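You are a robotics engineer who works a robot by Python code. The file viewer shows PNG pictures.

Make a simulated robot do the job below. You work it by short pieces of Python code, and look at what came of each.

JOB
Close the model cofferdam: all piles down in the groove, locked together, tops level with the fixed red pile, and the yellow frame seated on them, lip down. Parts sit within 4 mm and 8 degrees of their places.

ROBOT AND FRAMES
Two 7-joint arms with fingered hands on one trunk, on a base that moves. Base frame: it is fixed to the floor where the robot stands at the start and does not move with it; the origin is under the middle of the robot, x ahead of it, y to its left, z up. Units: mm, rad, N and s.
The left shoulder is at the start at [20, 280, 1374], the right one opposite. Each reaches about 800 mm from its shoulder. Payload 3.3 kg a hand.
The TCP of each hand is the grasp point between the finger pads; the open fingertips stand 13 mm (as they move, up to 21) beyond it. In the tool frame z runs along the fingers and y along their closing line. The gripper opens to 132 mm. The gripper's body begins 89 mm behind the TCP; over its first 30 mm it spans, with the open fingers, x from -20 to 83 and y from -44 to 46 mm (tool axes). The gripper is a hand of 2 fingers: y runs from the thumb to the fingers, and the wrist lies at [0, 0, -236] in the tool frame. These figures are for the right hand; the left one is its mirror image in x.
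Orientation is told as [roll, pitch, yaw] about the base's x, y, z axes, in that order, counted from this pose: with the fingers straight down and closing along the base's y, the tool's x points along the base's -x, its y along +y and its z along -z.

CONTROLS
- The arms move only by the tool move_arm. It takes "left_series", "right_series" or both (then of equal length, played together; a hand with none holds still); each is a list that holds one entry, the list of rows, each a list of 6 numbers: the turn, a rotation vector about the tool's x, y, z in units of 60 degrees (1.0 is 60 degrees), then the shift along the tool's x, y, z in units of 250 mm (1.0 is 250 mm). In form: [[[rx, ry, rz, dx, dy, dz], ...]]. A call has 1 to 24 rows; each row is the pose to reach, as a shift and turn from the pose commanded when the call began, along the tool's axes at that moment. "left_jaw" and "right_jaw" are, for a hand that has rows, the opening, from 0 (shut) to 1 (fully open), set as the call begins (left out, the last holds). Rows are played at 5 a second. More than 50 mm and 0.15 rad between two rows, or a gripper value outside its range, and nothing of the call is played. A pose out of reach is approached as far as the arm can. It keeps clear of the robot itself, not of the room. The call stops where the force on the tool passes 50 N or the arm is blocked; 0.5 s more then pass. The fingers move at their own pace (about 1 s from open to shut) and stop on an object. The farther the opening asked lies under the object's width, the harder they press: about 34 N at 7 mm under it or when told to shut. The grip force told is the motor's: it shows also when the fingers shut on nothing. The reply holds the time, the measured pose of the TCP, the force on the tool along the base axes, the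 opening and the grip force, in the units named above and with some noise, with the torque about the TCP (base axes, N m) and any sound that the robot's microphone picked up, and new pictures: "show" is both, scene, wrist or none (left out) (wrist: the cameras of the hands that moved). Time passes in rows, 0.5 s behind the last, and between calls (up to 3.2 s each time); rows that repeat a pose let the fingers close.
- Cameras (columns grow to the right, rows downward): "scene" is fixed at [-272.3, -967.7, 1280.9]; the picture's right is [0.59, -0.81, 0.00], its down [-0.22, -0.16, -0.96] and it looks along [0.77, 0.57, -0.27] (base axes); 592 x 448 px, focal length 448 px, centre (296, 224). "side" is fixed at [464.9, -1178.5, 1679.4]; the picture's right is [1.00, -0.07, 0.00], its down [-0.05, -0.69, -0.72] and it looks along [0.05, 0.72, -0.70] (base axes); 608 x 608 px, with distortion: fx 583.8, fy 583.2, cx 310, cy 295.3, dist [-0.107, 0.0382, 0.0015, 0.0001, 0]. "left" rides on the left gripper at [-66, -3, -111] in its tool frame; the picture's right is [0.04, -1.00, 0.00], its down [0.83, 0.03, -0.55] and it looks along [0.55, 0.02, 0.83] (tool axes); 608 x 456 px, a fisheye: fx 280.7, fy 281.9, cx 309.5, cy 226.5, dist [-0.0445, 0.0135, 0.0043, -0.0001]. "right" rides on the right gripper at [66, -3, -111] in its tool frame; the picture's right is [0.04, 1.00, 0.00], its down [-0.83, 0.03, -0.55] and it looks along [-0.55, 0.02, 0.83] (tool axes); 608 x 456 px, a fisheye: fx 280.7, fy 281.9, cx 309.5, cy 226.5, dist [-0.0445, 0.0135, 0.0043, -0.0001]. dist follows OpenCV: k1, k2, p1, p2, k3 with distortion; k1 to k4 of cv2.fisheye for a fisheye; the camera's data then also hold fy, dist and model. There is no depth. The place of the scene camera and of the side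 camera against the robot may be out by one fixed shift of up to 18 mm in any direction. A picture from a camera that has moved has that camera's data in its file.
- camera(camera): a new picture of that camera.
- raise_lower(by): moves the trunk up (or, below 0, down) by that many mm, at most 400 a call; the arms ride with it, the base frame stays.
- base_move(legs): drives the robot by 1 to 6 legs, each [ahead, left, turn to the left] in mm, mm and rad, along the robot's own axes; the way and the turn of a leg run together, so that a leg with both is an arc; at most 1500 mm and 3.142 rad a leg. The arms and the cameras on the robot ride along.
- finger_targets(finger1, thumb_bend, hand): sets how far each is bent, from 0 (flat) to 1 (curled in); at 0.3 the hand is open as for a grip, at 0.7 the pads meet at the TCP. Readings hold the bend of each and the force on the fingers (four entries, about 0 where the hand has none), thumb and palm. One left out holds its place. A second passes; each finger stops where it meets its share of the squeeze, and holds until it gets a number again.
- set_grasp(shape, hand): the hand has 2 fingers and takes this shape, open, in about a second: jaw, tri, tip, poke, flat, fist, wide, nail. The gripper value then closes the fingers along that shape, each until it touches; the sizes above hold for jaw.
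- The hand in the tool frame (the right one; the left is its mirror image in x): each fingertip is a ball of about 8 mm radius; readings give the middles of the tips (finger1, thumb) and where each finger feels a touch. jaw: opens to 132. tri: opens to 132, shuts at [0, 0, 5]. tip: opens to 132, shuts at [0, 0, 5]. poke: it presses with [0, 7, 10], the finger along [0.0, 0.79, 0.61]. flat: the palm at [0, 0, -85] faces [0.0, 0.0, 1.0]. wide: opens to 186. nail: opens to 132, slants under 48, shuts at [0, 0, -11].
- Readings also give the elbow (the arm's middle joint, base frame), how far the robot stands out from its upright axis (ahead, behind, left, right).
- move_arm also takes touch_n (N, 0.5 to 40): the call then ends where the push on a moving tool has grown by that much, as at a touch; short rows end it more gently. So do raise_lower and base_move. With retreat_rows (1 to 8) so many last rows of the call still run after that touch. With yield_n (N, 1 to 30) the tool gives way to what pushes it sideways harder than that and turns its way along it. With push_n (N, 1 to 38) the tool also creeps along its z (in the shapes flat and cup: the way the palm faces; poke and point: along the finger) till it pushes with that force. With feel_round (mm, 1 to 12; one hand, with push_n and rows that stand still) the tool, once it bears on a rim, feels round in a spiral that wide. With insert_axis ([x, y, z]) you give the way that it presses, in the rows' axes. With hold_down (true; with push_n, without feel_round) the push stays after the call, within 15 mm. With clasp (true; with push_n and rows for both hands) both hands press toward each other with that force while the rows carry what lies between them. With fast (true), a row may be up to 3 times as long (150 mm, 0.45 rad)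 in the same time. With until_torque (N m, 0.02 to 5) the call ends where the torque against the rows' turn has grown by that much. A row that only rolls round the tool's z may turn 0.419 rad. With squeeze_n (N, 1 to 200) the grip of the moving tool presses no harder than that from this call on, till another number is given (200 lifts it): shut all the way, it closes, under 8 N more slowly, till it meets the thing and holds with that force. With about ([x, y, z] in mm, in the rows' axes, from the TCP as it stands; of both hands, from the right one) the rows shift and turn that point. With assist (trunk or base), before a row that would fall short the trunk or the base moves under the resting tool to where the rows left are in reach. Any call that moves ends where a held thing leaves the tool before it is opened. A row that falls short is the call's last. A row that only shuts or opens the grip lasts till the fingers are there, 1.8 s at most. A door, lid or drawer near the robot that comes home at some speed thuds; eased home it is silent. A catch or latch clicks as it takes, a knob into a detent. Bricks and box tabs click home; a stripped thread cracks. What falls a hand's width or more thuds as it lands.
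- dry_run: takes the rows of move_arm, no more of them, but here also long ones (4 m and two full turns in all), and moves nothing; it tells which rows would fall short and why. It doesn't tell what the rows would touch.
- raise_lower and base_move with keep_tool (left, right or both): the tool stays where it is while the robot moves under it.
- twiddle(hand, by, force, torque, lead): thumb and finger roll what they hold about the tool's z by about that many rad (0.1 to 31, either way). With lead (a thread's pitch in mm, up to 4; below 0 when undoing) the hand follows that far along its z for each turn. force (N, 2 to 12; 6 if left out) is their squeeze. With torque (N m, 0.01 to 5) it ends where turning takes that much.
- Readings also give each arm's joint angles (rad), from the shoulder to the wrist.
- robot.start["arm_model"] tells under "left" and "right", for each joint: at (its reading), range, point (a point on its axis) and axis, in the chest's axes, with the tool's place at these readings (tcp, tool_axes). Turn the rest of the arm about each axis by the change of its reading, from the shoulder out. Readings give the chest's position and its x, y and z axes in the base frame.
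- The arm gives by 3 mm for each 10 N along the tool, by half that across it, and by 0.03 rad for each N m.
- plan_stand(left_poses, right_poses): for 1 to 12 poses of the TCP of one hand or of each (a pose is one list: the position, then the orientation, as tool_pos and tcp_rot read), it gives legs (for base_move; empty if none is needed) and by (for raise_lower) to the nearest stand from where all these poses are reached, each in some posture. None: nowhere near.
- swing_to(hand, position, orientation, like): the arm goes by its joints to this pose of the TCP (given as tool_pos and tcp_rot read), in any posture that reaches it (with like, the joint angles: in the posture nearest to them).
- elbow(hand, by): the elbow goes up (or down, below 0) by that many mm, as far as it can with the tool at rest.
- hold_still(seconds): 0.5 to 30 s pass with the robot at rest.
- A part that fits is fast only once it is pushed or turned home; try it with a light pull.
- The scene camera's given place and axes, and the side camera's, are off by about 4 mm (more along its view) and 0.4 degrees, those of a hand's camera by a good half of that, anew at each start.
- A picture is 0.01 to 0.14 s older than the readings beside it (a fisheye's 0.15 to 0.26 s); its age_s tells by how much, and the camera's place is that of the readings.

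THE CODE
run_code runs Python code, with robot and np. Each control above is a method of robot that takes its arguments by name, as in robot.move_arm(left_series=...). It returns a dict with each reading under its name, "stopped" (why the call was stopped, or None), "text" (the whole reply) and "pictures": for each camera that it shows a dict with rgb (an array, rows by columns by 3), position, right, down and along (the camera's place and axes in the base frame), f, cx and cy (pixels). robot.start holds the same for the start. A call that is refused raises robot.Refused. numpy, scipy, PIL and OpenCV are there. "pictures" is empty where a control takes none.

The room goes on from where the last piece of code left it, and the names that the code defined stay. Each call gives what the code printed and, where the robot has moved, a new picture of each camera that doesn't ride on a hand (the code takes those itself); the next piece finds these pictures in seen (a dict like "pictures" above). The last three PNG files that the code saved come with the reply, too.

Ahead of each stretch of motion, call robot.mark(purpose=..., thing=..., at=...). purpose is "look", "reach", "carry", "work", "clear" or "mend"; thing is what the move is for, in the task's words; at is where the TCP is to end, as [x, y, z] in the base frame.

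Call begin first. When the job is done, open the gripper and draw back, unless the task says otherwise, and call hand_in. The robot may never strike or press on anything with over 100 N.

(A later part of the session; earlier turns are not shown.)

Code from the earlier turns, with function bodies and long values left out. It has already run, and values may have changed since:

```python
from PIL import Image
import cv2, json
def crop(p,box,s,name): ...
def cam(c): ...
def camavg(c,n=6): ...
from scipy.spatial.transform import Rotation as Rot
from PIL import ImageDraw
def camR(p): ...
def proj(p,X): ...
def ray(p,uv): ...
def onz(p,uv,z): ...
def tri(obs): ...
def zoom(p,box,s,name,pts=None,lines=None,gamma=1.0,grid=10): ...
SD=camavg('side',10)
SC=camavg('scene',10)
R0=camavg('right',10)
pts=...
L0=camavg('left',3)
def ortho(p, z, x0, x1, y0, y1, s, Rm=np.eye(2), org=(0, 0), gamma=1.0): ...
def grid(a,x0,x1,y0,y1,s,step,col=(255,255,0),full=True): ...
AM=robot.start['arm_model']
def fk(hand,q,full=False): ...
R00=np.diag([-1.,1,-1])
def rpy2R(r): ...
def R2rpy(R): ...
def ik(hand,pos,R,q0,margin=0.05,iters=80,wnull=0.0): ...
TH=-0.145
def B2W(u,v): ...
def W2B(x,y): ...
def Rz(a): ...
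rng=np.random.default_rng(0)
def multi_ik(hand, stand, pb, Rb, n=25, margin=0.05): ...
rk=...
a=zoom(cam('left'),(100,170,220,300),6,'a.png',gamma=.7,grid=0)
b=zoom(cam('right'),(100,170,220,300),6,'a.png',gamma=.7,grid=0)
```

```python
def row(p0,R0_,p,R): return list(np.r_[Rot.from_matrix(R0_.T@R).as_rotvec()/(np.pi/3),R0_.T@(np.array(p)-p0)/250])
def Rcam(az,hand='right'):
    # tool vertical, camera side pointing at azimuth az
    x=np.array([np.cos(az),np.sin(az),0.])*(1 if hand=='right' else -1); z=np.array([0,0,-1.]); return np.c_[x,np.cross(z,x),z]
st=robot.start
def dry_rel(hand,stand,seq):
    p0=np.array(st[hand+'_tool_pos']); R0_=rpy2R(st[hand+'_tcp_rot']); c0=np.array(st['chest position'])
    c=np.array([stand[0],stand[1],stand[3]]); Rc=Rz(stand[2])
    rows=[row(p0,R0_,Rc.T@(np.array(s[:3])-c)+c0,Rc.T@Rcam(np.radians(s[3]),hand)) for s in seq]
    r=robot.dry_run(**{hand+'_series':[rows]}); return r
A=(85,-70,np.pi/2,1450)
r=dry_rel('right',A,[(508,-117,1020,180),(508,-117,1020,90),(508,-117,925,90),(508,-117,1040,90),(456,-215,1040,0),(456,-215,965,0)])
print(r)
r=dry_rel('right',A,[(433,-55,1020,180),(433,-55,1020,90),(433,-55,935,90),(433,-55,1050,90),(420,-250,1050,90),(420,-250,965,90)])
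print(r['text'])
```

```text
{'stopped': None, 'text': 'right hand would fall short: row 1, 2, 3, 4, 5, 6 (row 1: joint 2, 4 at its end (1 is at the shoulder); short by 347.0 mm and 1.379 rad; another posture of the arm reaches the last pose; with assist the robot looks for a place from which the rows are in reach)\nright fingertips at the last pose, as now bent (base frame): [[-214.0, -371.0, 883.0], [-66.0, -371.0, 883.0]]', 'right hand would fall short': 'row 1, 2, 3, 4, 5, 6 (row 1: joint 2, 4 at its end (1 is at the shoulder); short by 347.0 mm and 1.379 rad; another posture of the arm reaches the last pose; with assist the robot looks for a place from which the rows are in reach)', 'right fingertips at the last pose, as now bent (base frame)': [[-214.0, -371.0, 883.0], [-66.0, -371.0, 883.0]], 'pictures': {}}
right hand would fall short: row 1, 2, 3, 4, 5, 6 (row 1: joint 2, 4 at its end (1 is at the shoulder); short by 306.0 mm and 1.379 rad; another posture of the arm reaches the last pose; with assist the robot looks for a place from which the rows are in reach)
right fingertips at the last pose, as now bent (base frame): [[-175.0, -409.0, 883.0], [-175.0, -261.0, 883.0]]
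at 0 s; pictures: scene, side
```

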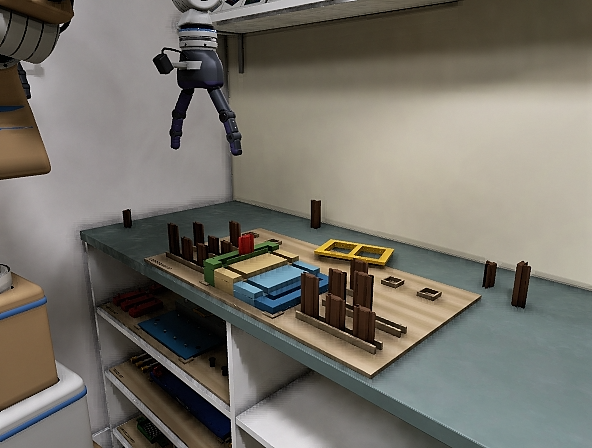

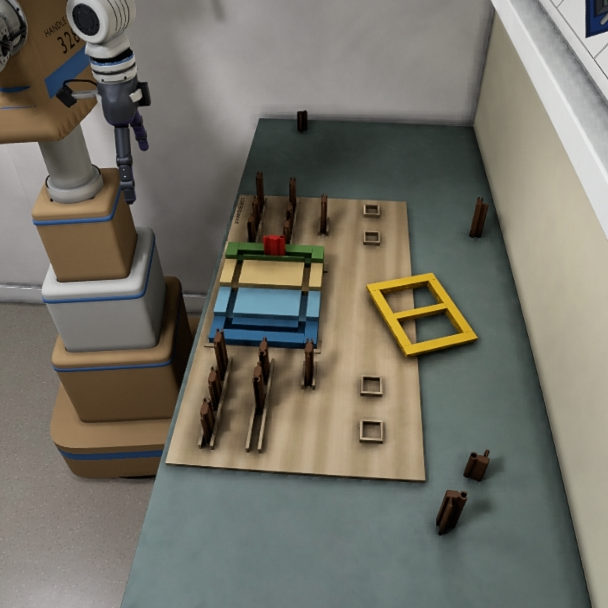

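```python
import time
def fkv(hand,Q):
    m=AM[hand]; n=len(Q); R=np.tile(np.eye(3),(n,1,1)); t=np.zeros((n,3)); P=[];A=[]
    for i in range(7):
        a=np.array(m['axis'][i]); a=a/np.linalg.norm(a); p=np.array(m['point'][i])
        P.append(R@p+t); A.append(R@a)
        Ri=Rot.from_rotvec(np.outer(Q[:,i]-m['at'][i],a)).as_matrix()
        t=np.einsum('nij,nj->ni',R,p-Ri@p)+t; R=R@Ri
    return R@np.array(m['tcp'])+t, R@np.array(m['tool_axes']).T, np.stack(P,1), np.stack(A,1)
# sample vertical-tool postures: choose q1..q4 at random, solve q5,q6
def sample(hand,n):
    rg=np.array(AM[hand]['range']); Q=rng.uniform(rg[:,0],rg[:,1],(n,7)); Q[:,4:]=0
    p,R,P,A=fkv(hand,Q); z0=R[:,:,2]; a5=A[:,4]; a6=A[:,5]; d=np.array([0,0,-1.])
    # z = R5(q5) R6(q6) z0 ; R6 z0 = cos q6 z0 + sin q6 (a6 x z0)
    w=np.cross(a6,z0); sg=np.einsum('ni,ni->n',w,a5); s6=np.clip((a5@d)/sg,-1,1); outs=[]
    for q6 in (np.arcsin(s6),np.sign(s6)*np.pi-np.arcsin(s6)):
        z1=np.cos(q6)[:,None]*z0+np.sin(q6)[:,None]*w
        z1p=z1-a5*np.einsum('ni,ni->n',z1,a5)[:,None]; dp=d-a5*(a5@d)[:,None]
        q5=np.arctan2(np.einsum('ni,ni->n',np.cross(z1p,dp),a5),np.einsum('ni,ni->n',z1p,dp))
        Q2=Q.copy(); Q2[:,4]=q5; Q2[:,5]=q6; ok=(abs(q5)<rg[4,1])&(abs(q6)<rg[5,1]); outs.append(Q2[ok])
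    Q=np.vstack(outs); p,R,P,A=fkv(hand,Q)
    mg=np.minimum(Q-rg[:,0],rg[:,1]-Q)[:,:6].min(1)
    return Q,p,R,P,mg
t=time.time(); Qs,ps,Rs,Ps,mg=sample('right',1500000); print(len(Qs),time.time()-t,Rs[:,2,2].max())
sh=np.array([17,-279,1]); rel=ps-sh
for dz in (-250,-350,-450,-550):
    print('TCP below shoulder',dz,' rows: outward 0..550; cols: ahead -500..500')
    sel=(abs(rel[:,2]-dz)<25)&(Ps[:,3,1]<-300)
    r_=rel[sel]; m_=mg[sel]
    for o in range(0,600,50):
        print('%4d'%o,' '.join('%4.2f'%(m_[(abs(-r_[:,1]-o)<25)&(abs(r_[:,0]-a)<25)].max(initial=0)) for a in range(-500,550,50)))
```

```text
703713 59.62813067436218 -1.0000032408170763
TCP below shoulder -250  rows: outward 0..550; cols: ahead -500..500
   0 0.00 0.00 0.09 0.15 0.21 0.18 0.00 0.00 0.00 0.00 0.00 0.00 0.00 0.00 0.00 0.20 0.34 0.36 0.32 0.29 0.25
  50 0.00 0.00 0.12 0.23 0.24 0.22 0.00 0.00 0.00 0.00 0.00 0.00 0.00 0.00 0.02 0.23 0.27 0.28 0.30 0.27 0.23
 100 0.00 0.09 0.22 0.23 0.23 0.20 0.10 0.00 0.00 0.00 0.00 0.00 0.00 0.00 0.11 0.31 0.34 0.26 0.27 0.25 0.25
 150 0.00 0.10 0.22 0.23 0.14 0.16 0.05 0.07 0.00 0.00 0.00 0.00 0.00 0.07 0.23 0.41 0.37 0.32 0.38 0.36 0.24
 200 0.00 0.14 0.20 0.19 0.10 0.06 0.11 0.20 0.11 0.03 0.00 0.03 0.11 0.23 0.36 0.45 0.46 0.44 0.40 0.31 0.28
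 250 0.00 0.13 0.17 0.14 0.09 0.01 0.21 0.33 0.30 0.23 0.21 0.23 0.30 0.41 0.51 0.57 0.54 0.47 0.41 0.33 0.27
 300 0.00 0.13 0.14 0.11 0.08 0.12 0.23 0.36 0.40 0.45 0.43 0.43 0.49 0.58 0.61 0.59 0.53 0.43 0.31 0.26 0.26
 350 0.00 0.14 0.19 0.18 0.07 0.13 0.18 0.35 0.45 0.50 0.54 0.59 0.66 0.65 0.67 0.60 0.52 0.45 0.32 0.28 0.00
 400 0.00 0.00 0.22 0.26 0.29 0.20 0.26 0.40 0.46 0.47 0.53 0.60 0.60 0.66 0.64 0.57 0.48 0.35 0.25 0.00 0.00
 450 0.00 0.00 0.00 0.29 0.32 0.41 0.42 0.40 0.47 0.53 0.51 0.54 0.56 0.63 0.63 0.55 0.36 0.28 0.00 0.00 0.00
 500 0.00 0.00 0.00 0.00 0.29 0.31 0.46 0.56 0.61 0.67 0.68 0.69 0.69 0.62 0.54 0.37 0.28 0.00 0.00 0.00 0.00
 550 0.00 0.00 0.00 0.00 0.00 0.00 0.22 0.43 0.66 0.67 0.70 0.69 0.68 0.51 0.23 0.00 0.00 0.00 0.00 0.00 0.00
TCP below shoulder -350  rows: outward 0..550; cols: ahead -500..500
   0 0.00 0.00 0.06 0.13 0.22 0.25 0.13 0.00 0.00 0.00 0.00 0.00 0.00 0.00 0.12 0.30 0.37 0.39 0.37 0.36 0.35
  50 0.00 0.05 0.17 0.26 0.32 0.31 0.16 0.00 0.00 0.00 0.00 0.00 0.00 0.00 0.14 0.29 0.35 0.36 0.40 0.34 0.31
 100 0.00 0.13 0.24 0.34 0.32 0.30 0.23 0.06 0.00 0.00 0.00 0.00 0.00 0.08 0.26 0.31 0.34 0.37 0.34 0.37 0.40
 150 0.00 0.16 0.28 0.33 0.32 0.30 0.25 0.20 0.09 0.01 0.00 0.00 0.09 0.22 0.32 0.41 0.36 0.34 0.35 0.36 0.40
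 200 0.00 0.18 0.30 0.33 0.31 0.30 0.27 0.32 0.25 0.16 0.15 0.18 0.27 0.35 0.45 0.54 0.46 0.41 0.41 0.38 0.30
 250 0.00 0.15 0.33 0.30 0.31 0.26 0.37 0.47 0.40 0.33 0.33 0.36 0.40 0.52 0.63 0.57 0.45 0.44 0.41 0.41 0.37
 300 0.00 0.11 0.28 0.32 0.29 0.27 0.37 0.55 0.61 0.56 0.52 0.56 0.61 0.68 0.66 0.62 0.48 0.43 0.35 0.41 0.00
 350 0.00 0.05 0.19 0.30 0.31 0.28 0.36 0.55 0.66 0.63 0.72 0.71 0.67 0.70 0.69 0.62 0.43 0.39 0.35 0.09 0.00
 400 0.00 0.00 0.14 0.30 0.31 0.29 0.30 0.54 0.68 0.63 0.71 0.72 0.70 0.72 0.70 0.50 0.40 0.38 0.27 0.00 0.00
 450 0.00 0.00 0.00 0.17 0.33 0.40 0.42 0.48 0.69 0.72 0.69 0.76 0.78 0.75 0.67 0.42 0.41 0.24 0.00 0.00 0.00
 500 0.00 0.00 0.00 0.00 0.00 0.29 0.36 0.43 0.57 0.78 0.84 0.82 0.80 0.63 0.34 0.34 0.02 0.00 0.00 0.00 0.00
 550 0.00 0.00 0.00 0.00 0.00 0.00 0.00 0.29 0.40 0.69 0.76 0.70 0.51 0.28 0.00 0.00 0.00 0.00 0.00 0.00 0.00
TCP below shoulder -450  rows: outward 0..550; cols: ahead -500..500
   0 0.00 0.11 0.08 0.17 0.23 0.27 0.30 0.25 0.16 0.07 0.05 0.07 0.16 0.25 0.34 0.43 0.47 0.45 0.48 0.45 0.53
  50 0.00 0.09 0.12 0.25 0.30 0.41 0.41 0.31 0.20 0.10 0.09 0.12 0.19 0.28 0.44 0.46 0.50 0.47 0.47 0.48 0.51
 100 0.00 0.12 0.19 0.37 0.42 0.47 0.48 0.36 0.27 0.19 0.16 0.18 0.25 0.38 0.50 0.50 0.49 0.49 0.47 0.51 0.56
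 150 0.00 0.10 0.29 0.40 0.49 0.53 0.53 0.45 0.37 0.28 0.25 0.29 0.39 0.46 0.56 0.51 0.51 0.50 0.49 0.54 0.44
 200 0.00 0.10 0.32 0.47 0.53 0.55 0.58 0.58 0.49 0.43 0.41 0.42 0.52 0.61 0.57 0.53 0.49 0.52 0.51 0.54 0.18
 250 0.00 0.05 0.32 0.48 0.56 0.57 0.60 0.70 0.64 0.60 0.56 0.57 0.64 0.73 0.64 0.55 0.53 0.53 0.54 0.54 0.00
 300 0.00 0.01 0.24 0.44 0.55 0.58 0.65 0.71 0.74 0.73 0.74 0.77 0.86 0.85 0.68 0.58 0.55 0.57 0.54 0.43 0.00
 350 0.00 0.00 0.13 0.45 0.52 0.58 0.64 0.74 0.80 0.83 0.83 0.83 0.90 0.89 0.63 0.58 0.51 0.52 0.36 0.00 0.00
 400 0.00 0.00 0.00 0.20 0.48 0.60 0.66 0.72 0.85 0.88 0.89 0.93 0.94 0.84 0.62 0.59 0.51 0.55 0.00 0.00 0.00
 450 0.00 0.00 0.00 0.00 0.22 0.50 0.63 0.71 0.83 0.96 0.98 0.98 0.95 0.74 0.57 0.54 0.33 0.00 0.00 0.00 0.00
 500 0.00 0.00 0.00 0.00 0.00 0.03 0.42 0.50 0.68 0.93 0.93 0.93 0.72 0.52 0.45 0.00 0.00 0.00 0.00 0.00 0.00
 550 0.00 0.00 0.00 0.00 0.00 0.00 0.00 0.00 0.00 0.30 0.37 0.19 0.00 0.00 0.00 0.00 0.00 0.00 0.00 0.00 0.00
TCP below shoulder -550  rows: outward 0..550; cols: ahead -500..500
   0 0.00 0.23 0.33 0.34 0.37 0.41 0.50 0.57 0.59 0.51 0.46 0.51 0.58 0.63 0.64 0.58 0.59 0.58 0.60 0.56 0.00
  50 0.00 0.21 0.35 0.36 0.39 0.47 0.52 0.61 0.58 0.50 0.49 0.53 0.62 0.67 0.69 0.64 0.62 0.60 0.63 0.59 0.00
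 100 0.00 0.20 0.33 0.41 0.45 0.50 0.63 0.64 0.60 0.57 0.55 0.58 0.65 0.71 0.73 0.71 0.65 0.61 0.66 0.61 0.00
 150 0.00 0.14 0.34 0.40 0.44 0.58 0.64 0.75 0.74 0.66 0.63 0.67 0.75 0.81 0.78 0.73 0.68 0.66 0.69 0.64 0.00
 200 0.00 0.10 0.29 0.44 0.49 0.58 0.72 0.74 0.78 0.75 0.76 0.77 0.84 0.87 0.83 0.75 0.73 0.71 0.71 0.33 0.00
 250 0.00 0.00 0.26 0.38 0.50 0.65 0.70 0.77 0.85 0.86 0.93 0.92 1.00 0.94 0.85 0.76 0.72 0.71 0.65 0.09 0.00
 300 0.00 0.00 0.11 0.32 0.48 0.65 0.71 0.79 0.86 1.02 1.05 1.07 1.07 0.93 0.88 0.79 0.74 0.69 0.00 0.00 0.00
 350 0.00 0.00 0.00 0.17 0.44 0.56 0.72 0.77 0.85 0.98 1.06 1.14 1.10 0.99 0.85 0.75 0.67 0.48 0.00 0.00 0.00
 400 0.00 0.00 0.00 0.00 0.21 0.47 0.62 0.77 0.88 1.01 1.04 1.09 1.08 0.87 0.74 0.55 0.39 0.00 0.00 0.00 0.00
 450 0.00 0.00 0.00 0.00 0.00 0.00 0.43 0.65 0.72 0.85 0.97 0.92 0.84 0.65 0.52 0.00 0.00 0.00 0.00 0.00 0.00
 500 0.00 0.00 0.00 0.00 0.00 0.00 0.00 0.00 0.00 0.22 0.43 0.28 0.00 0.00 0.00 0.00 0.00 0.00 0.00 0.00 0.00
 550 0.00 0.00 0.00 0.00 0.00 0.00 0.00 0.00 0.00 0.00 0.00 0.00 0.00 0.00 0.00 0.00 0.00 0.00 0.00 0.00 0.00
at 0 s; pictures: none, as the robot has not moved
```

```python
def stand_for(hand,us,vs,z,head=None):
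    h=(np.pi/2 if hand=='right' else -np.pi/2) if head is None else head
    s=Rz(h)@np.array([17,-279 if hand=='right' else 281,0]); return (us-s[0],vs-s[1],h,z)
def short(r): return r['text'].split('\n')[0][:400]
A=stand_for('right',170,30,1400)
print(A)
seqs={'e':[(450,150,1100,230),(508,-58,1040,270),(508,-58,925,270),(508,-58,1040,270),(456,-215,1040,360),(456,-215,965,360)],
'cLeft':[(450,150,1100,230),(456,-215,1040,360),(456,-215,965,360),(456,-215,1040,360),(494,400,1000,360),(494,400,915,360),(494,400,1040,360),(420,-215,1040,360),(420,-215,965,360)],
'b':[(450,150,1100,230),(456,-215,1040,360),(433,-55,1020,450),(433,-55,935,450),(433,-55,1050,450),(420,-251,1050,450),(420,-251,965,450),(420,-251,1050,450),(583,-55,1020,450),(583,-55,945,450),(583,-55,1060,450),(420,-359,1060,450),(420,-359,965,450)],
'b2':[(450,150,1100,140),(433,-55,1020,90),(433,-55,935,90),(433,-55,1050,90),(420,-251,1050,90),(420,-251,965,90),(420,-251,1050,90),(583,-55,1020,90),(583,-55,945,90),(583,-55,1060,90),(420,-359,1060,90),(420,-359,965,90)]}
for k,s in seqs.items(): print(k,short(dry_rel('right',A,s)))
A=stand_for('left',170,30,1400)
for k,s in {'e':[(450,-150,1100,270),(508,-58,1040,270),(508,-58,925,270),(508,-58,1040,270),(456,-215,1040,360),(456,-215,965,360),(456,-215,1040,360),(494,400,1000,360),(494,400,915,360)]}.items(): print('L',k,short(dry_rel('left',A,s)))
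```

```text
(np.float64(-109.0), np.float64(13.00000000000006), 1.5707963267948966, 1400)
e every row is in reach
cLeft right hand would fall short: row 8, 9 (row 8: joint 2, 3 at its end (1 is at the shoulder); short by 5.0 mm and 0.0 rad; another posture of the arm reaches the last pose; with assist the robot looks for a place from which the rows are in reach)
b right hand would fall short: row 3, 4, 5, 6, 7, 8, 9, 12, 13 (row 3: joint 1, 7 at its end (1 is at the shoulder); short by 29.0 mm and 0.279 rad; another posture of the arm reaches the last pose; with assist the robot looks for a place from which the rows are in reach)
b2 right hand would fall short: row 2, 3, 4, 5, 6, 7, 8, 11, 12 (row 2: joint 1, 7 at its end (1 is at the shoulder); short by 9.0 mm and 0.227 rad; another posture of the arm reaches the last pose; with assist the robot looks for a place from which the rows are in reach)
L e every row is in reach
at 0 s; pictures: scene, side
```

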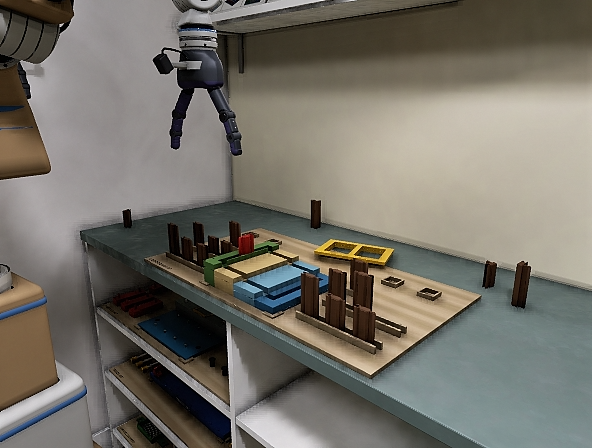

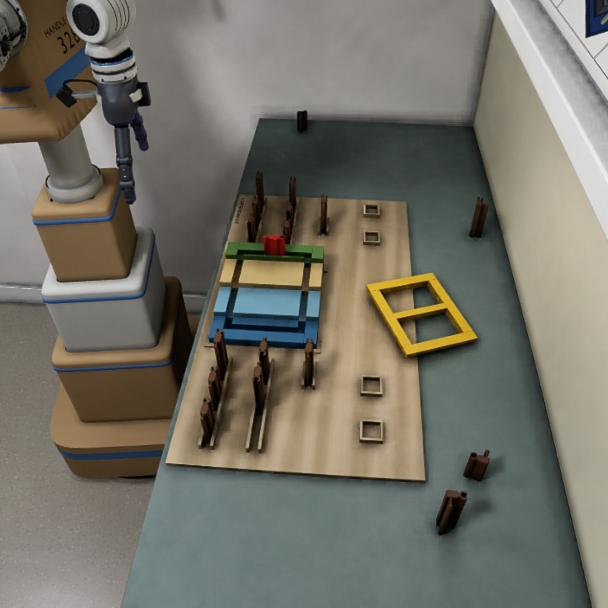

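```python
def pp(pick,azp,zp,pl,azl):
    return [(*pick,1040,azp),(*pick,zp,azp),(*pick,1050,azp),(*pl,1060,azl),(*pl,965,azl),(*pl,1030,azl)]
for us,vs,z in [(170,30,1400),(170,30,1470),(200,80,1450)]:
    A=stand_for('left',us,vs,z); print(us,vs,z)
    for k,s in {'f':[(450,-150,1100,180)]+pp((508,-117),90,925,(456,-215),0)+pp((433,-55),90,935,(420,-251),90)+pp((508,6),90,945,(420,-359),90),
            'e':[(450,-150,1100,270)]+pp((508,-58),270,925,(528,-215),180)+pp((433,-121),270,935,(420,-287),90),
            'cl':[(450,-150,1100,180)]+pp((508,-117),90,925,(456,-215),0)+pp((494,400),0,915,(420,-215),0),
            'cl2':[(450,-150,1100,180)]+pp((508,-117),90,925,(456,-215),0)+pp((494,400),90,915,(420,-215),0)}.items(): print('  L',k,short(dry_rel('left',A,s)))
zoom(SD,(285,100,320,140),24,'a.png',gamma=.45,grid=5); zoom(R0,(535,240,575,280),20,'b.png',gamma=.45,grid=5)
```

```text
170 30 1400
  L f left hand would fall short: row 1, 2, 3, 4, 5, 8, 9, 10, 11, 12, 13, 14, 15, 16, 17, 18, 19 (row 1: joint 7 at its end (1 is at the shoulder); short by 147.0 mm and 0.75 rad; another posture of the arm reaches the last pose; with assist the robot looks for a place from which the rows are in reach)
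  L e left hand would fall short: row 5, 6, 7, 8, 11, 12, 13 (row 5: joint 5, 7 at its end (1 is at the shoulder); short by 51.0 mm and 0.524 rad; another posture of the arm reaches the last pose; with assist the robot looks for a place from which the rows are in reach)
  L cl left hand would fall short: row 1, 2, 3, 4, 5 (row 1: joint 7 at its end (1 is at the shoulder); short by 147.0 mm and 0.75 rad; another posture of the arm reaches the last pose; with assist the robot looks for a place from which the rows are in reach)
  L cl2 left hand would fall short: row 1, 2, 3, 4, 5, 8, 9, 10, 11 (row 1: joint 7 at its end (1 is at the shoulder); short by 147.0 mm and 0.75 rad; another posture of the arm reaches the last pose; with assist the robot looks for a place from which the rows are in reach)
170 30 1470
  L f left hand would fall short: row 1, 2, 3, 4, 5, 8, 9, 10, 11, 12, 13, 14, 15, 16, 17, 18, 19 (row 1: joint 7 at its end (1 is at the shoulder); short by 172.0 mm and 0.75 rad; another posture of the arm reaches the last pose; with assist the robot looks for a place from which the rows are in reach)
  L e left hand would fall short: row 5, 11, 12, 13 (row 5: joint 5, 7 at its end (1 is at the shoulder); short by 13.0 mm and 0.157 rad; another posture of the arm reaches the last pose; with assist the robot looks for a place from which the rows are in reach)
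  L cl left hand would fall short: row 1, 2, 3, 4, 5, 9, 10 (row 1: joint 7 at its end (1 is at the shoulder); short by 172.0 mm and 0.75 rad; another posture of the arm reaches the last pose; with assist the robot looks for a place from which the rows are in reach)
  L cl2 left hand would fall short: row 1, 2, 3, 4, 5, 8, 9, 10, 11 (row 1: joint 7 at its end (1 is at the shoulder); short by 172.0 mm and 0.75 rad; another posture of the arm reaches the last pose; with assist the robot looks for a place from which the rows are in reach)
200 80 1450
  L f left hand would fall short: row 1, 2, 3, 4, 5, 8, 9, 10, 11, 12, 13, 14, 15, 16, 17, 18, 19 (row 1: joint 5, 7 at its end (1 is at the shoulder); short by 121.0 mm and 0.593 rad; another posture of the arm reaches the last pose; with assist the robot looks for a place from which the rows are in reach)
  L e left hand would fall short: row 11, 12, 13 (row 11: joint 5, 7 at its end (1 is at the shoulder); short by 94.0 mm and 1.798 rad; another posture of the arm reaches the last pose; with assist the robot looks for a place from which the rows are in reach)
  L cl left hand would fall short: row 1, 2, 3, 4, 5 (row 1: joint 5, 7 at its end (1 is at the shoulder); short by 121.0 mm and 0.593 rad; another posture of the arm reaches the last pose; with assist the robot looks for a place from which the rows are in reach)
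  L cl2 left hand would fall short: row 1, 2, 3, 4, 5, 8, 9, 10, 11 (row 1: joint 5, 7 at its end (1 is at the shoulder); short by 121.0 mm and 0.593 rad; another posture of the arm reaches the last pose; with assist the robot looks for a place from which the rows are in reach)
at 0 s; pictures: scene, side, a.png, b.png
```

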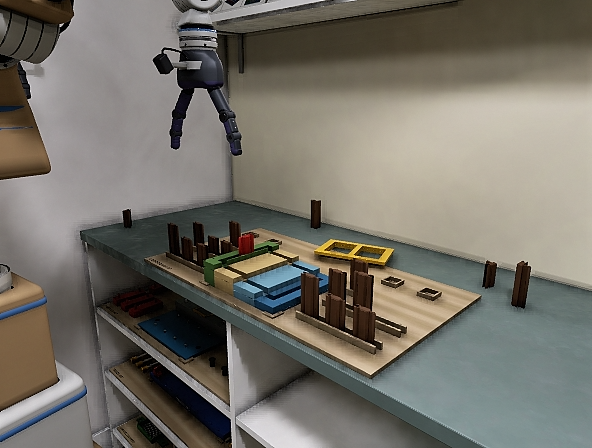

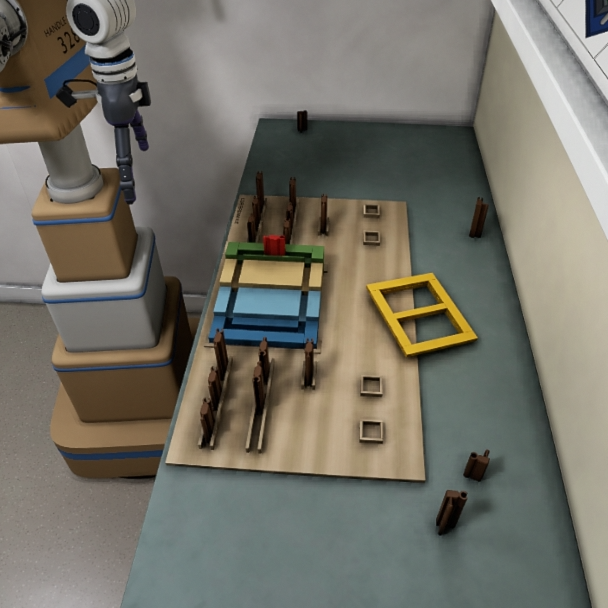

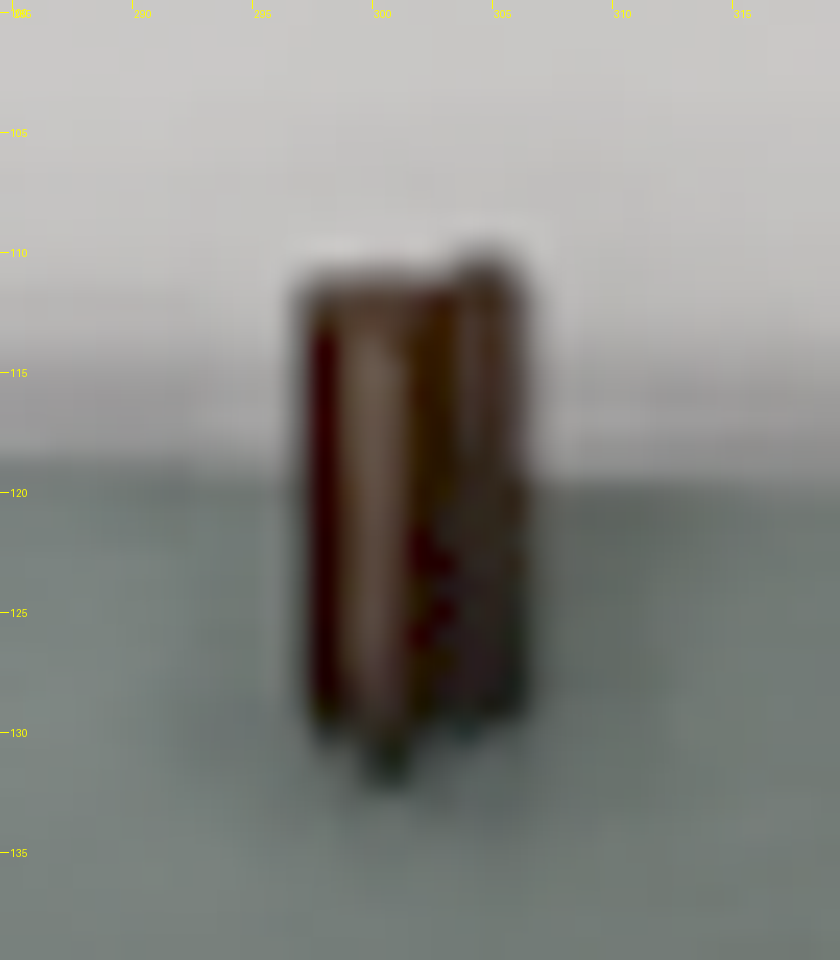

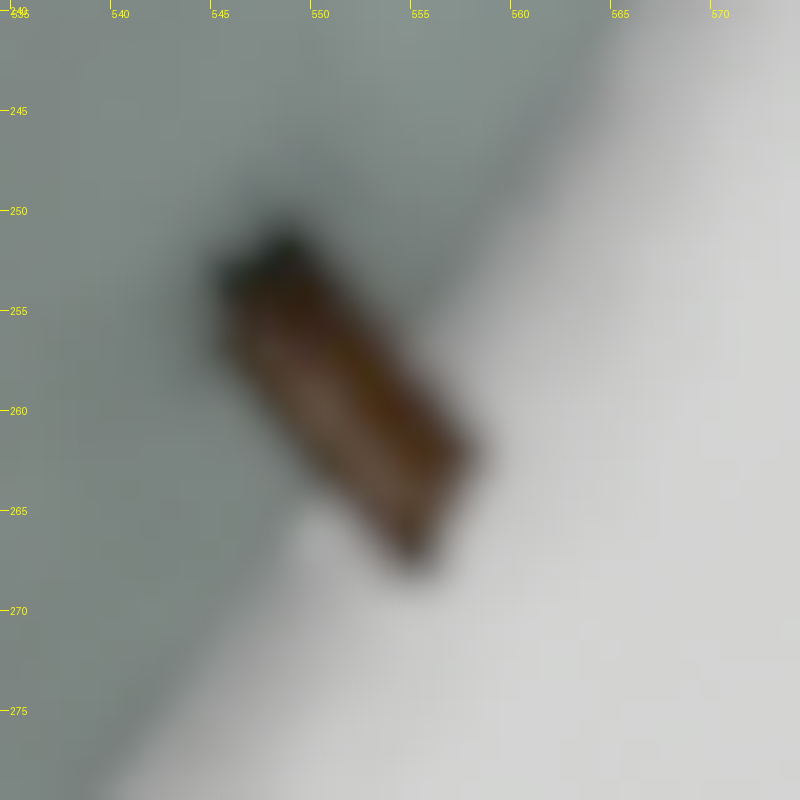

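```python
LOG=[]
def base_to(u,v,head,cur,**kw):
    x,y,h=cur; tgt=B2W(u,v); th=(head+TH)-h
    d=Rz(h)[:2,:2].T@(tgt-np.array([x,y]))
    if abs(th)>1e-4:
        s=np.sin(th)/th; c=(1-np.cos(th))/th; d=np.linalg.solve(np.array([[s,-c],[c,s]]),d)
    return [float(d[0]),float(d[1]),float(th)]
leg=base_to(-111,57,-np.pi/2,st['robot x, y, heading']); print(leg)
e=B2W(-111+343,57-273)
robot.mark(purpose='reach',thing='short pile in the left rack',at=[float(e[0]),float(e[1]),1281.])
r=robot.base_move(legs=[leg]); print(r['text']); print(W2B(*r['robot x, y, heading'][:2]))
Lp=camavg('left',4); zoom(Lp,(0,0,608,456),2,'a.png',grid=50)
```

```text
[-138.2614459311559, -34.54486249055071, -1.7167963267948965]
time_s: 5.0
left_tool_pos: [196.4, -247.0, 1281.4]
left_tcp_rot: [0.001, 0.003, -1.717]
left_contact_force: [-0.2, -0.8, -0.3]
left_torque: [-0.03, 0.02, 0.04]
left_width: 131.7
left_gripper_force: 0.1
left_shape: jaw
left_bend: [0.3, 0.3]
left_finger forces: [0.0, 0.0, 0.0, 0.0, 0.1, 0.1]
left_fingertips: [[0.9, 73.8, 4.8], [0.1, -74.9, 4.7]]
left_joint angles: [2.937, -0.361, 2.428, 2.231, 0.663, 0.874, -1.723]
left_elbow: [73.6, -50.8, 1642.2]
right_tool_pos: [-519.4, -122.8, 1197.4]
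right_tcp_rot: [0.002, 0.003, -1.716]
right_contact_force: [0.1, 0.1, 0.2]
right_torque: [0.02, -0.01, 0.01]
right_width: 131.8
right_gripper_force: 0.0
right_shape: jaw
right_bend: [0.3, 0.3]
right_finger forces: [0.0, 0.0, 0.0, 0.0, 0.1, 0.0]
right_fingertips: [[0.6, 74.6, 5.3], [0.0, -74.9, 4.7]]
right_joint angles: [-0.222, 2.213, 0.442, 2.379, -1.176, 0.524, 1.133]
right_elbow: [-617.6, 61.9, 1548.4]
trunk travel left (down, up): [-655.0, 106.0]
robot x, y, heading: [-102.1, 74.7, -1.716]
stands out: [364.0, 300.0, 426.0, 582.0]
chest position: [-105.6, 70.9, 1374.2]
chest axes: [[-0.1443, -0.9895, -0.0038], [0.9895, -0.1443, 0.0012], [-0.0018, -0.0036, 1.0]]
[-111.82   59.16]
at 5 s; pictures: scene, side, a.png
```

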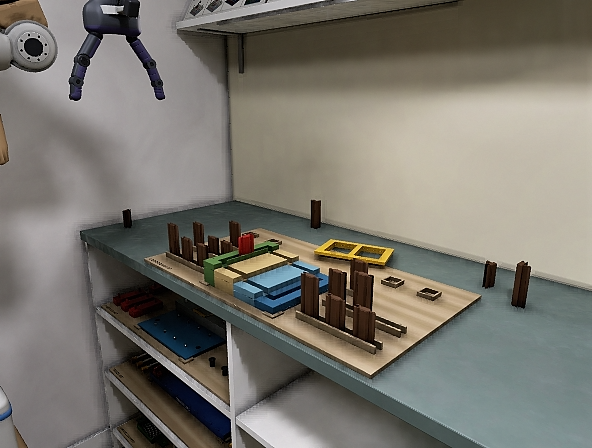

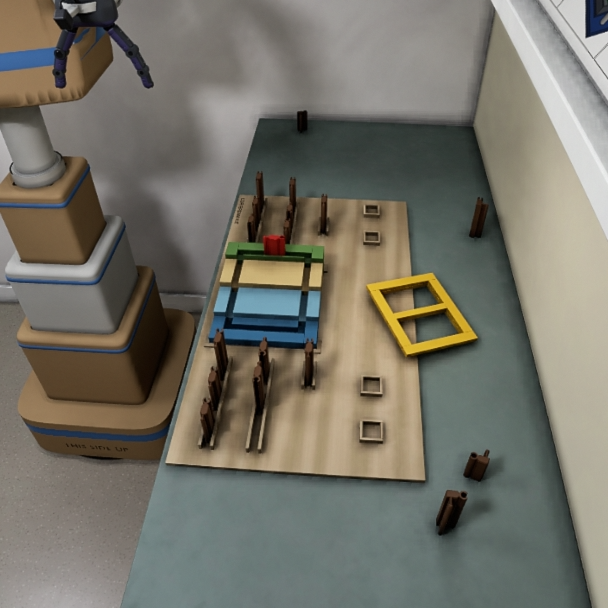

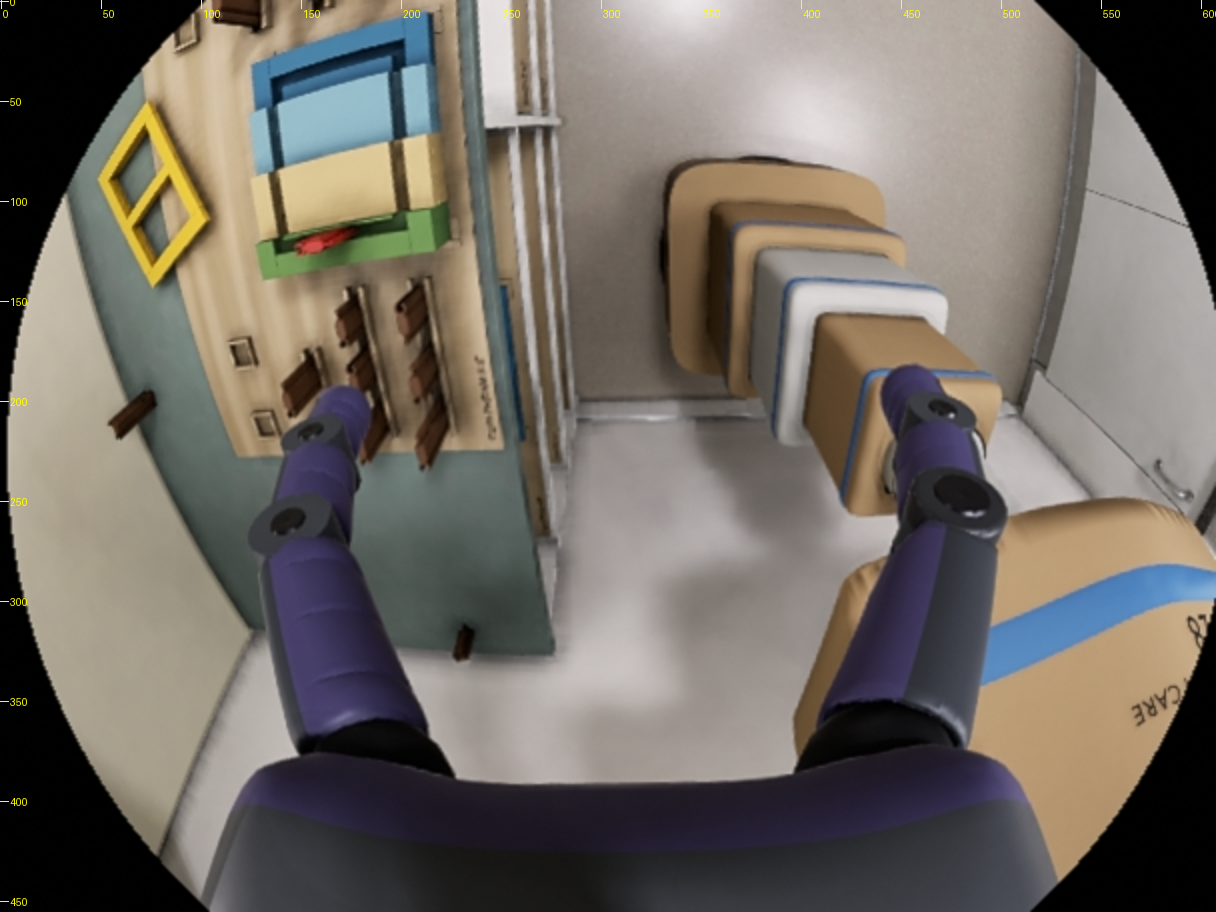

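```python
last=r
def Wp(u,v,z): return np.r_[B2W(u,v),z]
def Raz(azdeg): return Rcam(np.radians(azdeg)+TH,'left')
def cur_pose(r=None):
    r=r or last; return np.array(r['left_tool_pos'],float),rpy2R(r['left_tcp_rot'])
def dry(seq):
    p0,R0_=cur_pose(); return short(robot.dry_run(left_series=[[row(p0,R0_,Wp(*s[:3]),Raz(s[3])) for s in seq]]))
pre=[(420,-200,1200,0)]
for k,s in {'f':pre+pp((508,-117),90,925,(456,-215),0)+pp((433,-55),90,935,(420,-251),90)+pp((508,6),90,945,(420,-359),90),
            'e':pre+pp((508,-58),90,925,(528,-215),179)+pp((433,-121),90,935,(420,-287),90),
            'cl':pre+pp((508,-117),90,925,(456,-215),0)+pp((494,400),15,915,(420,-215),0)}.items(): print(k,dry(s))
def sols(p,R,n=60,r=None,margin=.02):
    r=r or last
    c=np.array(r['chest position']); Rc=np.array(r['chest axes']).T
    pos=Rc.T@(p-c); Rr=Rc.T@R; rg=np.array(AM['left']['range']); out=[]
    for i in range(n):
        q,e,a=ik('left',pos,Rr,rng.uniform(rg[:,0],rg[:,1]),margin,50)
        if e<1 and a<.01:
            el=Rc@fk('left',q,True)[2][3]+c
            out.append((np.minimum(q-rg[:,0],rg[:,1]-q).min(),q,np.r_[W2B(*el[:2]),el[2]]))
    out.sort(key=lambda t:-t[0]); return out
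for o in sols(Wp(508,-117,1060),Raz(90),80): print('%.2f'%o[0],o[1],o[2].round())
```

```text
f left hand would fall short: row 2, 3, 4, 5, 8, 9, 10, 11, 12, 13, 14, 15, 16, 17, 18, 19 (row 2: joint 5, 7 at its end (1 is at the shoulder); short by 97.0 mm and 2.286 rad; another posture of the arm reaches the last pose; with assist the robot looks for a place from which the rows are in reach)
e left hand would fall short: row 2, 3, 4, 5, 6, 7, 8, 9, 10, 11, 12, 13 (row 2: joint 5, 7 at its end (1 is at the shoulder); short by 119.0 mm and 2.409 rad; another posture of the arm reaches the last pose; with assist the robot looks for a place from which the rows are in reach)
cl left hand would fall short: row 2, 3, 4, 5, 11, 12, 13 (row 2: joint 5, 7 at its end (1 is at the shoulder); short by 97.0 mm and 2.286 rad; another posture of the arm reaches the last pose; with assist the robot looks for a place from which the rows are in reach)
0.60 [2.16 0.58 1.96 1.81 0.76 0.31 0.72] [ 349. -159. 1492.]
0.58 [2.19 0.59 1.98 1.82 0.71 0.32 0.7 ] [ 351. -154. 1497.]
0.56 [ 0.2   2.01 -0.86  1.8  -0.86  0.28  0.1 ] [ 440.   41. 1480.]
0.53 [ 0.29  1.97 -0.88  1.79 -0.94  0.26  0.07] [ 443.   48. 1471.]
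0.52 [ 0.12  2.04 -0.85  1.81 -0.78  0.3   0.13] [ 436.   33. 1489.]
0.52 [ 0.1   2.05 -0.85  1.81 -0.76  0.31  0.13] [ 435.   31. 1492.]
0.51 [2.33 0.64 2.06 1.83 0.5  0.36 0.62] [ 362. -129. 1516.]
0.47 [ 0.01  2.09 -0.84  1.82 -0.66  0.33  0.17] [ 430.   20. 1502.]
0.46 [-0.02  2.11 -0.84  1.82 -0.63  0.34  0.18] [ 428.   16. 1505.]
0.42 [2.53 0.73 2.15 1.85 0.2  0.39 0.51] [ 378.  -91. 1531.]
0.41 [1.94 0.53 1.84 1.77 1.06 0.22 0.83] [ 337. -187. 1454.]
0.39 [ 0.47  1.92 -0.95  1.77 -1.07  0.22  0.02] [ 449.   58. 1451.]
0.36 [ 0.52  1.9  -0.97  1.77 -1.11  0.2   0.01] [ 450.   61. 1447.]
0.34 [2.63 0.78 2.19 1.85 0.05 0.39 0.45] [ 388.  -70. 1534.]
0.25 [-0.41  2.31 -0.92  1.85 -0.1   0.39  0.39] [ 397.  -50. 1533.]
0.23 [ 2.74  0.84  2.23  1.85 -0.12  0.39  0.38] [ 398.  -48. 1533.]
0.19 [ 0.84  1.84 -1.13  1.74 -1.27  0.14 -0.04] [ 454.   70. 1420.]
0.19 [1.78 0.5  1.74 1.74 1.28 0.13 0.9 ] [ 332. -200. 1420.]
0.19 [ 2.78  0.86  2.24  1.85 -0.18  0.39  0.36] [ 401.  -40. 1532.]
0.16 [1.75 0.5  1.73 1.73 1.31 0.12 0.91] [ 331. -201. 1414.]
0.15 [ 2.82  0.88  2.25  1.85 -0.23  0.38  0.34] [ 405.  -32. 1530.]
0.09 [-0.75  2.47 -1.06  1.84  0.41  0.37  0.58] [ 367. -118. 1522.]
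0.08 [ 1.12  1.81 -1.31  1.71 -1.39  0.08 -0.08] [ 456.   74. 1401.]
0.06 [ 1.18  1.81 -1.34  1.71 -1.41  0.07 -0.08] [ 456.   75. 1397.]
0.06 [-0.83  2.51 -1.1   1.83  0.53  0.35  0.63] [ 360. -133. 1513.]
0.06 [ 1.19  1.81 -1.35  1.71 -1.41  0.07 -0.09] [ 456.   75. 1397.]
0.05 [ 1.21  1.81 -1.36  1.71 -1.42  0.06 -0.09] [ 456.   75. 1396.]
0.04 [ 1.22  1.81 -1.37  1.71 -1.42  0.06 -0.09] [ 456.   75. 1395.]
0.04 [-0.88  2.53 -1.12  1.83  0.61  0.34  0.66] [ 356. -142. 1507.]
0.04 [-0.9   2.53 -1.13  1.82  0.63  0.34  0.67] [ 355. -145. 1505.]
0.02 [ 1.29  1.8  -1.42  1.7  -1.45  0.05 -0.09] [ 457.   75. 1390.]
0.02 [ 1.29  1.8  -1.42  1.7  -1.45  0.05 -0.09] [ 457.   75. 1390.]
at 5 s; pictures: scene, side
```

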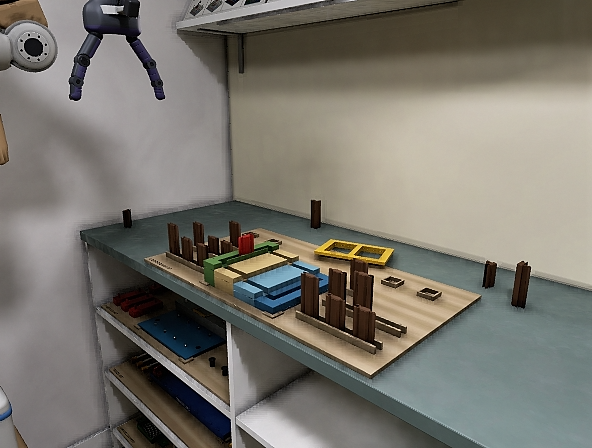

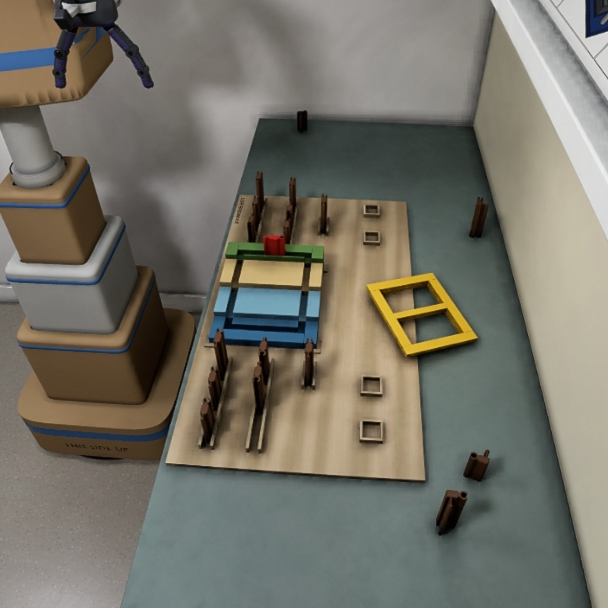

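```python
def rows_of(p0,R0_,poses):
    out=[]; prev=np.zeros(3)
    for p,R in poses:
        rv=Rot.from_matrix(R0_.T@R).as_rotvec(); a=np.linalg.norm(rv)
        if a>1e-6:
            c=[rv/a*(a+2*np.pi*k) for k in (-1,0,1)]; rv=min(c,key=lambda t:np.linalg.norm(t-prev))
        prev=rv; out.append([float(x) for x in np.r_[rv/(np.pi/3),R0_.T@(np.array(p)-p0)/250]])
    return out
def dry(seq):
    p0,R0_=cur_pose(); return short(robot.dry_run(left_series=[rows_of(p0,R0_,[(Wp(*s[:3]),Raz(s[3])) for s in seq])]))
for k,s in {'f':pre+pp((508,-117),90,925,(456,-215),0)+pp((433,-55),90,935,(420,-251),90)+pp((508,6),90,945,(420,-359),90),
            'e':pre+pp((508,-58),90,925,(528,-215),180)+pp((433,-121),90,935,(420,-287),90),
            'cl':pre+pp((508,-117),90,925,(456,-215),0)+pp((494,400),15,915,(420,-215),0)+pp((433,-55),90,935,(420,-251),90),
            'far':pre+[(600,0,1100,90),(710,60,1100,90),(500,200,1100,90),(420,330,1060,90),(420,330,960,90)]}.items(): print(k,dry(s))
```

```text
f every row is in reach
e every row is in reach
cl left hand would fall short: row 11, 12, 13, 14, 15, 16, 17, 18, 19 (row 11: joint 3, 5 at its end (1 is at the shoulder); short by 486.0 mm and 0.209 rad; another posture of the arm reaches the last pose; with assist the robot looks for a place from which the rows are in reach)
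far left hand would fall short: row 3, 4, 5, 6 (row 3: joint 1 at its end (1 is at the shoulder); short by 31.0 mm and 0.0 rad; another posture of the arm reaches the last pose; with assist the robot looks for a place from which the rows are in reach)
at 5 s; pictures: scene, side
```

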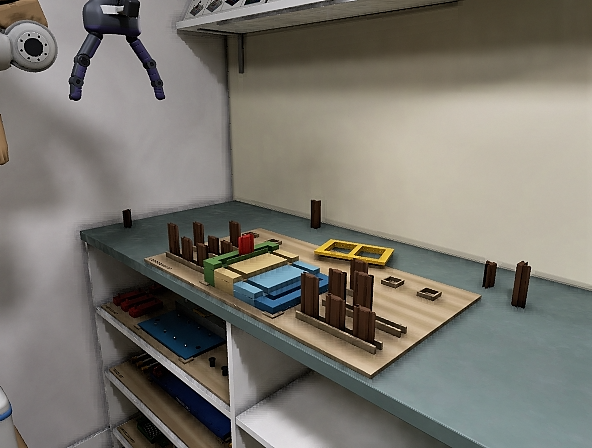

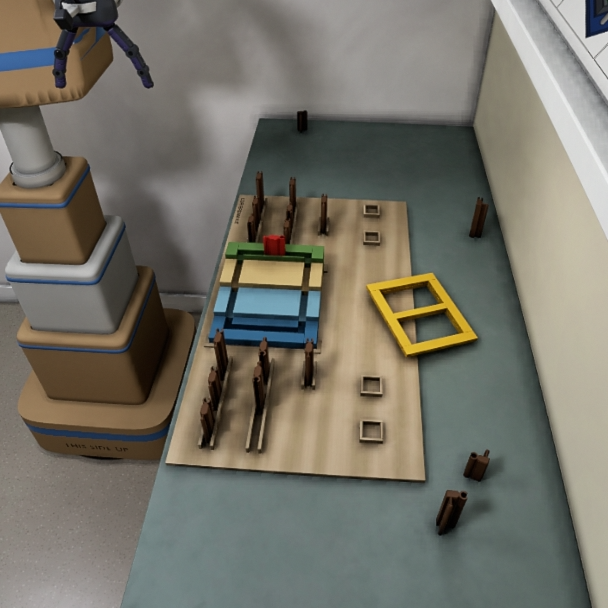

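```python
def chest(r=None):
    r=r or last; return np.array(r['chest position']),np.array(r['chest axes']).T
def WB3(p): return np.r_[W2B(p[0],p[1]),p[2]]
q0=np.array(last['left_joint angles']); c,Rc=chest()
for tgt,az in [((508,-150,1100),90),((480,-230,1100),45),((500,-260,1120),0)]:
    q1,e,a=ik('left',Rc.T@(Wp(*tgt)-c),Rc.T@Raz(az),[0.1,2.05,-0.85,1.8,-0.8,0.3,0.1]); print(tgt,q1,e)
    for t in np.linspace(0,1,9):
        p,R,P,A_=fk('left',q0+(q1-q0)*t,True); print('  ',WB3(Rc@p+c).round(),(Rc@R)[:,2],WB3(Rc@P[3]+c).round())
```

```text
(508, -150, 1100) [ 0.04  2.07 -0.63  1.75 -0.92  0.4   0.14] 0.0008818052756749493
   [ 231. -212. 1284.] [ 0. -0. -1.] [  81.  -40. 1644.]
   [ 373. -125. 1217.] [ 0.03  0.24 -0.97] [ 176. -130. 1614.]
   [ 469.   80. 1225.] [ 0.09  0.65 -0.76] [ 266. -185. 1537.]
   [ 461.  264. 1402.] [-0.02  0.98 -0.21] [ 343. -185. 1447.]
   [ 361.  233. 1667.] [-0.33  0.83  0.45] [ 401. -137. 1378.]
   [ 255.  -42. 1786.] [-0.69  0.16  0.71] [ 440.  -66. 1353.]
   [ 237. -337. 1613.] [-0.81 -0.53  0.24] [ 457.   -1. 1375.]
   [ 340. -384. 1281.] [-0.53 -0.61 -0.59] [ 454.   32. 1432.]
   [ 508. -150. 1100.] [ 0.  0. -1.] [ 430.   19. 1502.]
(480, -230, 1100) [-0.43  2.09 -0.12  1.61 -0.95  0.44 -0.51] 0.003544407918277308
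   [ 231. -212. 1284.] [ 0. -0. -1.] [  81.  -40. 1644.]
   [ 363. -129. 1202.] [ 0.03  0.3  -0.95] [ 175. -145. 1603.]
   [ 466.   70. 1201.] [ 0.09  0.72 -0.69] [ 266. -203. 1507.]
   [ 486.  250. 1376.] [ 0.02  0.99 -0.1 ] [ 345. -193. 1402.]
   [ 423.  222. 1647.] [-0.25  0.78  0.57] [ 405. -127. 1333.]
   [ 331.  -44. 1781.] [-0.59  0.07  0.8 ] [ 443.  -44. 1326.]
   [ 289. -338. 1626.] [-0.75 -0.59  0.28] [ 458.   10. 1373.]
   [ 345. -408. 1304.] [-0.53 -0.61 -0.58] [ 450.   10. 1442.]
   [ 480. -230. 1100.] [ 0. -0. -1.] [ 421.  -47. 1492.]
(500, -260, 1120) [-0.58  2.27 -0.2   1.45 -0.72  0.66 -1.24] 0.007612458269915044
   [ 231. -212. 1284.] [ 0. -0. -1.] [  81.  -40. 1644.]
   [ 362. -127. 1200.] [ 0.    0.32 -0.95] [ 182. -149. 1600.]
   [ 462.   77. 1199.] [ 0.03  0.73 -0.68] [ 278. -204. 1496.]
   [ 480.  258. 1380.] [-0.07  0.99 -0.1 ] [ 360. -182. 1389.]
   [ 417.  220. 1656.] [-0.34  0.76  0.56] [ 419. -104. 1330.]
   [ 329.  -56. 1783.] [-0.66  0.06  0.75] [ 452.  -20. 1341.]
   [ 296. -349. 1621.] [-0.8  -0.56  0.22] [ 457.   21. 1405.]
   [ 361. -416. 1307.] [-0.55 -0.57 -0.61] [ 437.   -5. 1478.]
   [ 500. -260. 1120.] [ 0. -0. -1.] [ 394.  -85. 1512.]
at 5 s; pictures: none, as the robot has not moved
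```

```python
def L(x): return [float(t) for t in x]
tp=Wp(508,-117,1070); tR=Raz(90)
robot.mark(purpose='reach',thing='short pile in the left rack',at=L(tp))
try:
    r=robot.swing_to(hand='left',position=L(tp),orientation=L(R2rpy(tR)),like=[0.1,2.05,-0.85,1.8,-0.76,0.3,0.13]); last=r; print(r['text'])
    Lp=camavg('left',6); zoom(Lp,(0,0,608,456),2.5,'a.png',grid=50,gamma=.8)
except robot.Refused as e: print('refused',e)
```

```text
time_s: 12.8
left_tool_pos: [486.4, -190.5, 1068.6]
left_tcp_rot: [0.005, -0.003, 1.425]
left_contact_force: [0.3, -0.4, 0.3]
left_torque: [0.02, -0.04, -0.02]
left_width: 131.7
left_gripper_force: 0.0
left_shape: jaw
left_bend: [0.3, 0.3]
left_finger forces: [0.1, 0.0, 0.1, 0.0, 0.0, 0.1]
left_fingertips: [[0.9, 73.8, 4.8], [0.1, -74.9, 4.7]]
left_joint angles: [0.129, 2.077, -0.852, 1.824, -0.784, 0.333, 0.131]
left_elbow: [432.6, -28.3, 1496.9]
right_tool_pos: [-515.7, -123.7, 1196.2]
right_tcp_rot: [0.0, 0.003, -1.716]
right_contact_force: [1.1, 0.2, -0.5]
right_torque: [0.01, -0.02, -0.01]
right_width: 131.8
right_gripper_force: 0.0
right_shape: jaw
right_bend: [0.3, 0.3]
right_finger forces: [0.1, 0.1, 0.1, 0.0, 0.1, 0.0]
right_fingertips: [[0.6, 74.6, 5.3], [0.0, -74.9, 4.7]]
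right_joint angles: [-0.225, 2.215, 0.442, 2.377, -1.175, 0.522, 1.133]
right_elbow: [-615.9, 60.7, 1544.3]
trunk travel left (down, up): [-655.0, 106.0]
robot x, y, heading: [-102.1, 74.7, -1.716]
stands out: [303.0, 300.0, 705.0, 579.0]
chest position: [-103.1, 70.9, 1373.9]
chest axes: [[-0.1441, -0.9896, -0.0035], [0.9896, -0.1441, -0.0008], [0.0003, -0.0035, 1.0]]
at 13 s; pictures: scene, side, a.png
```

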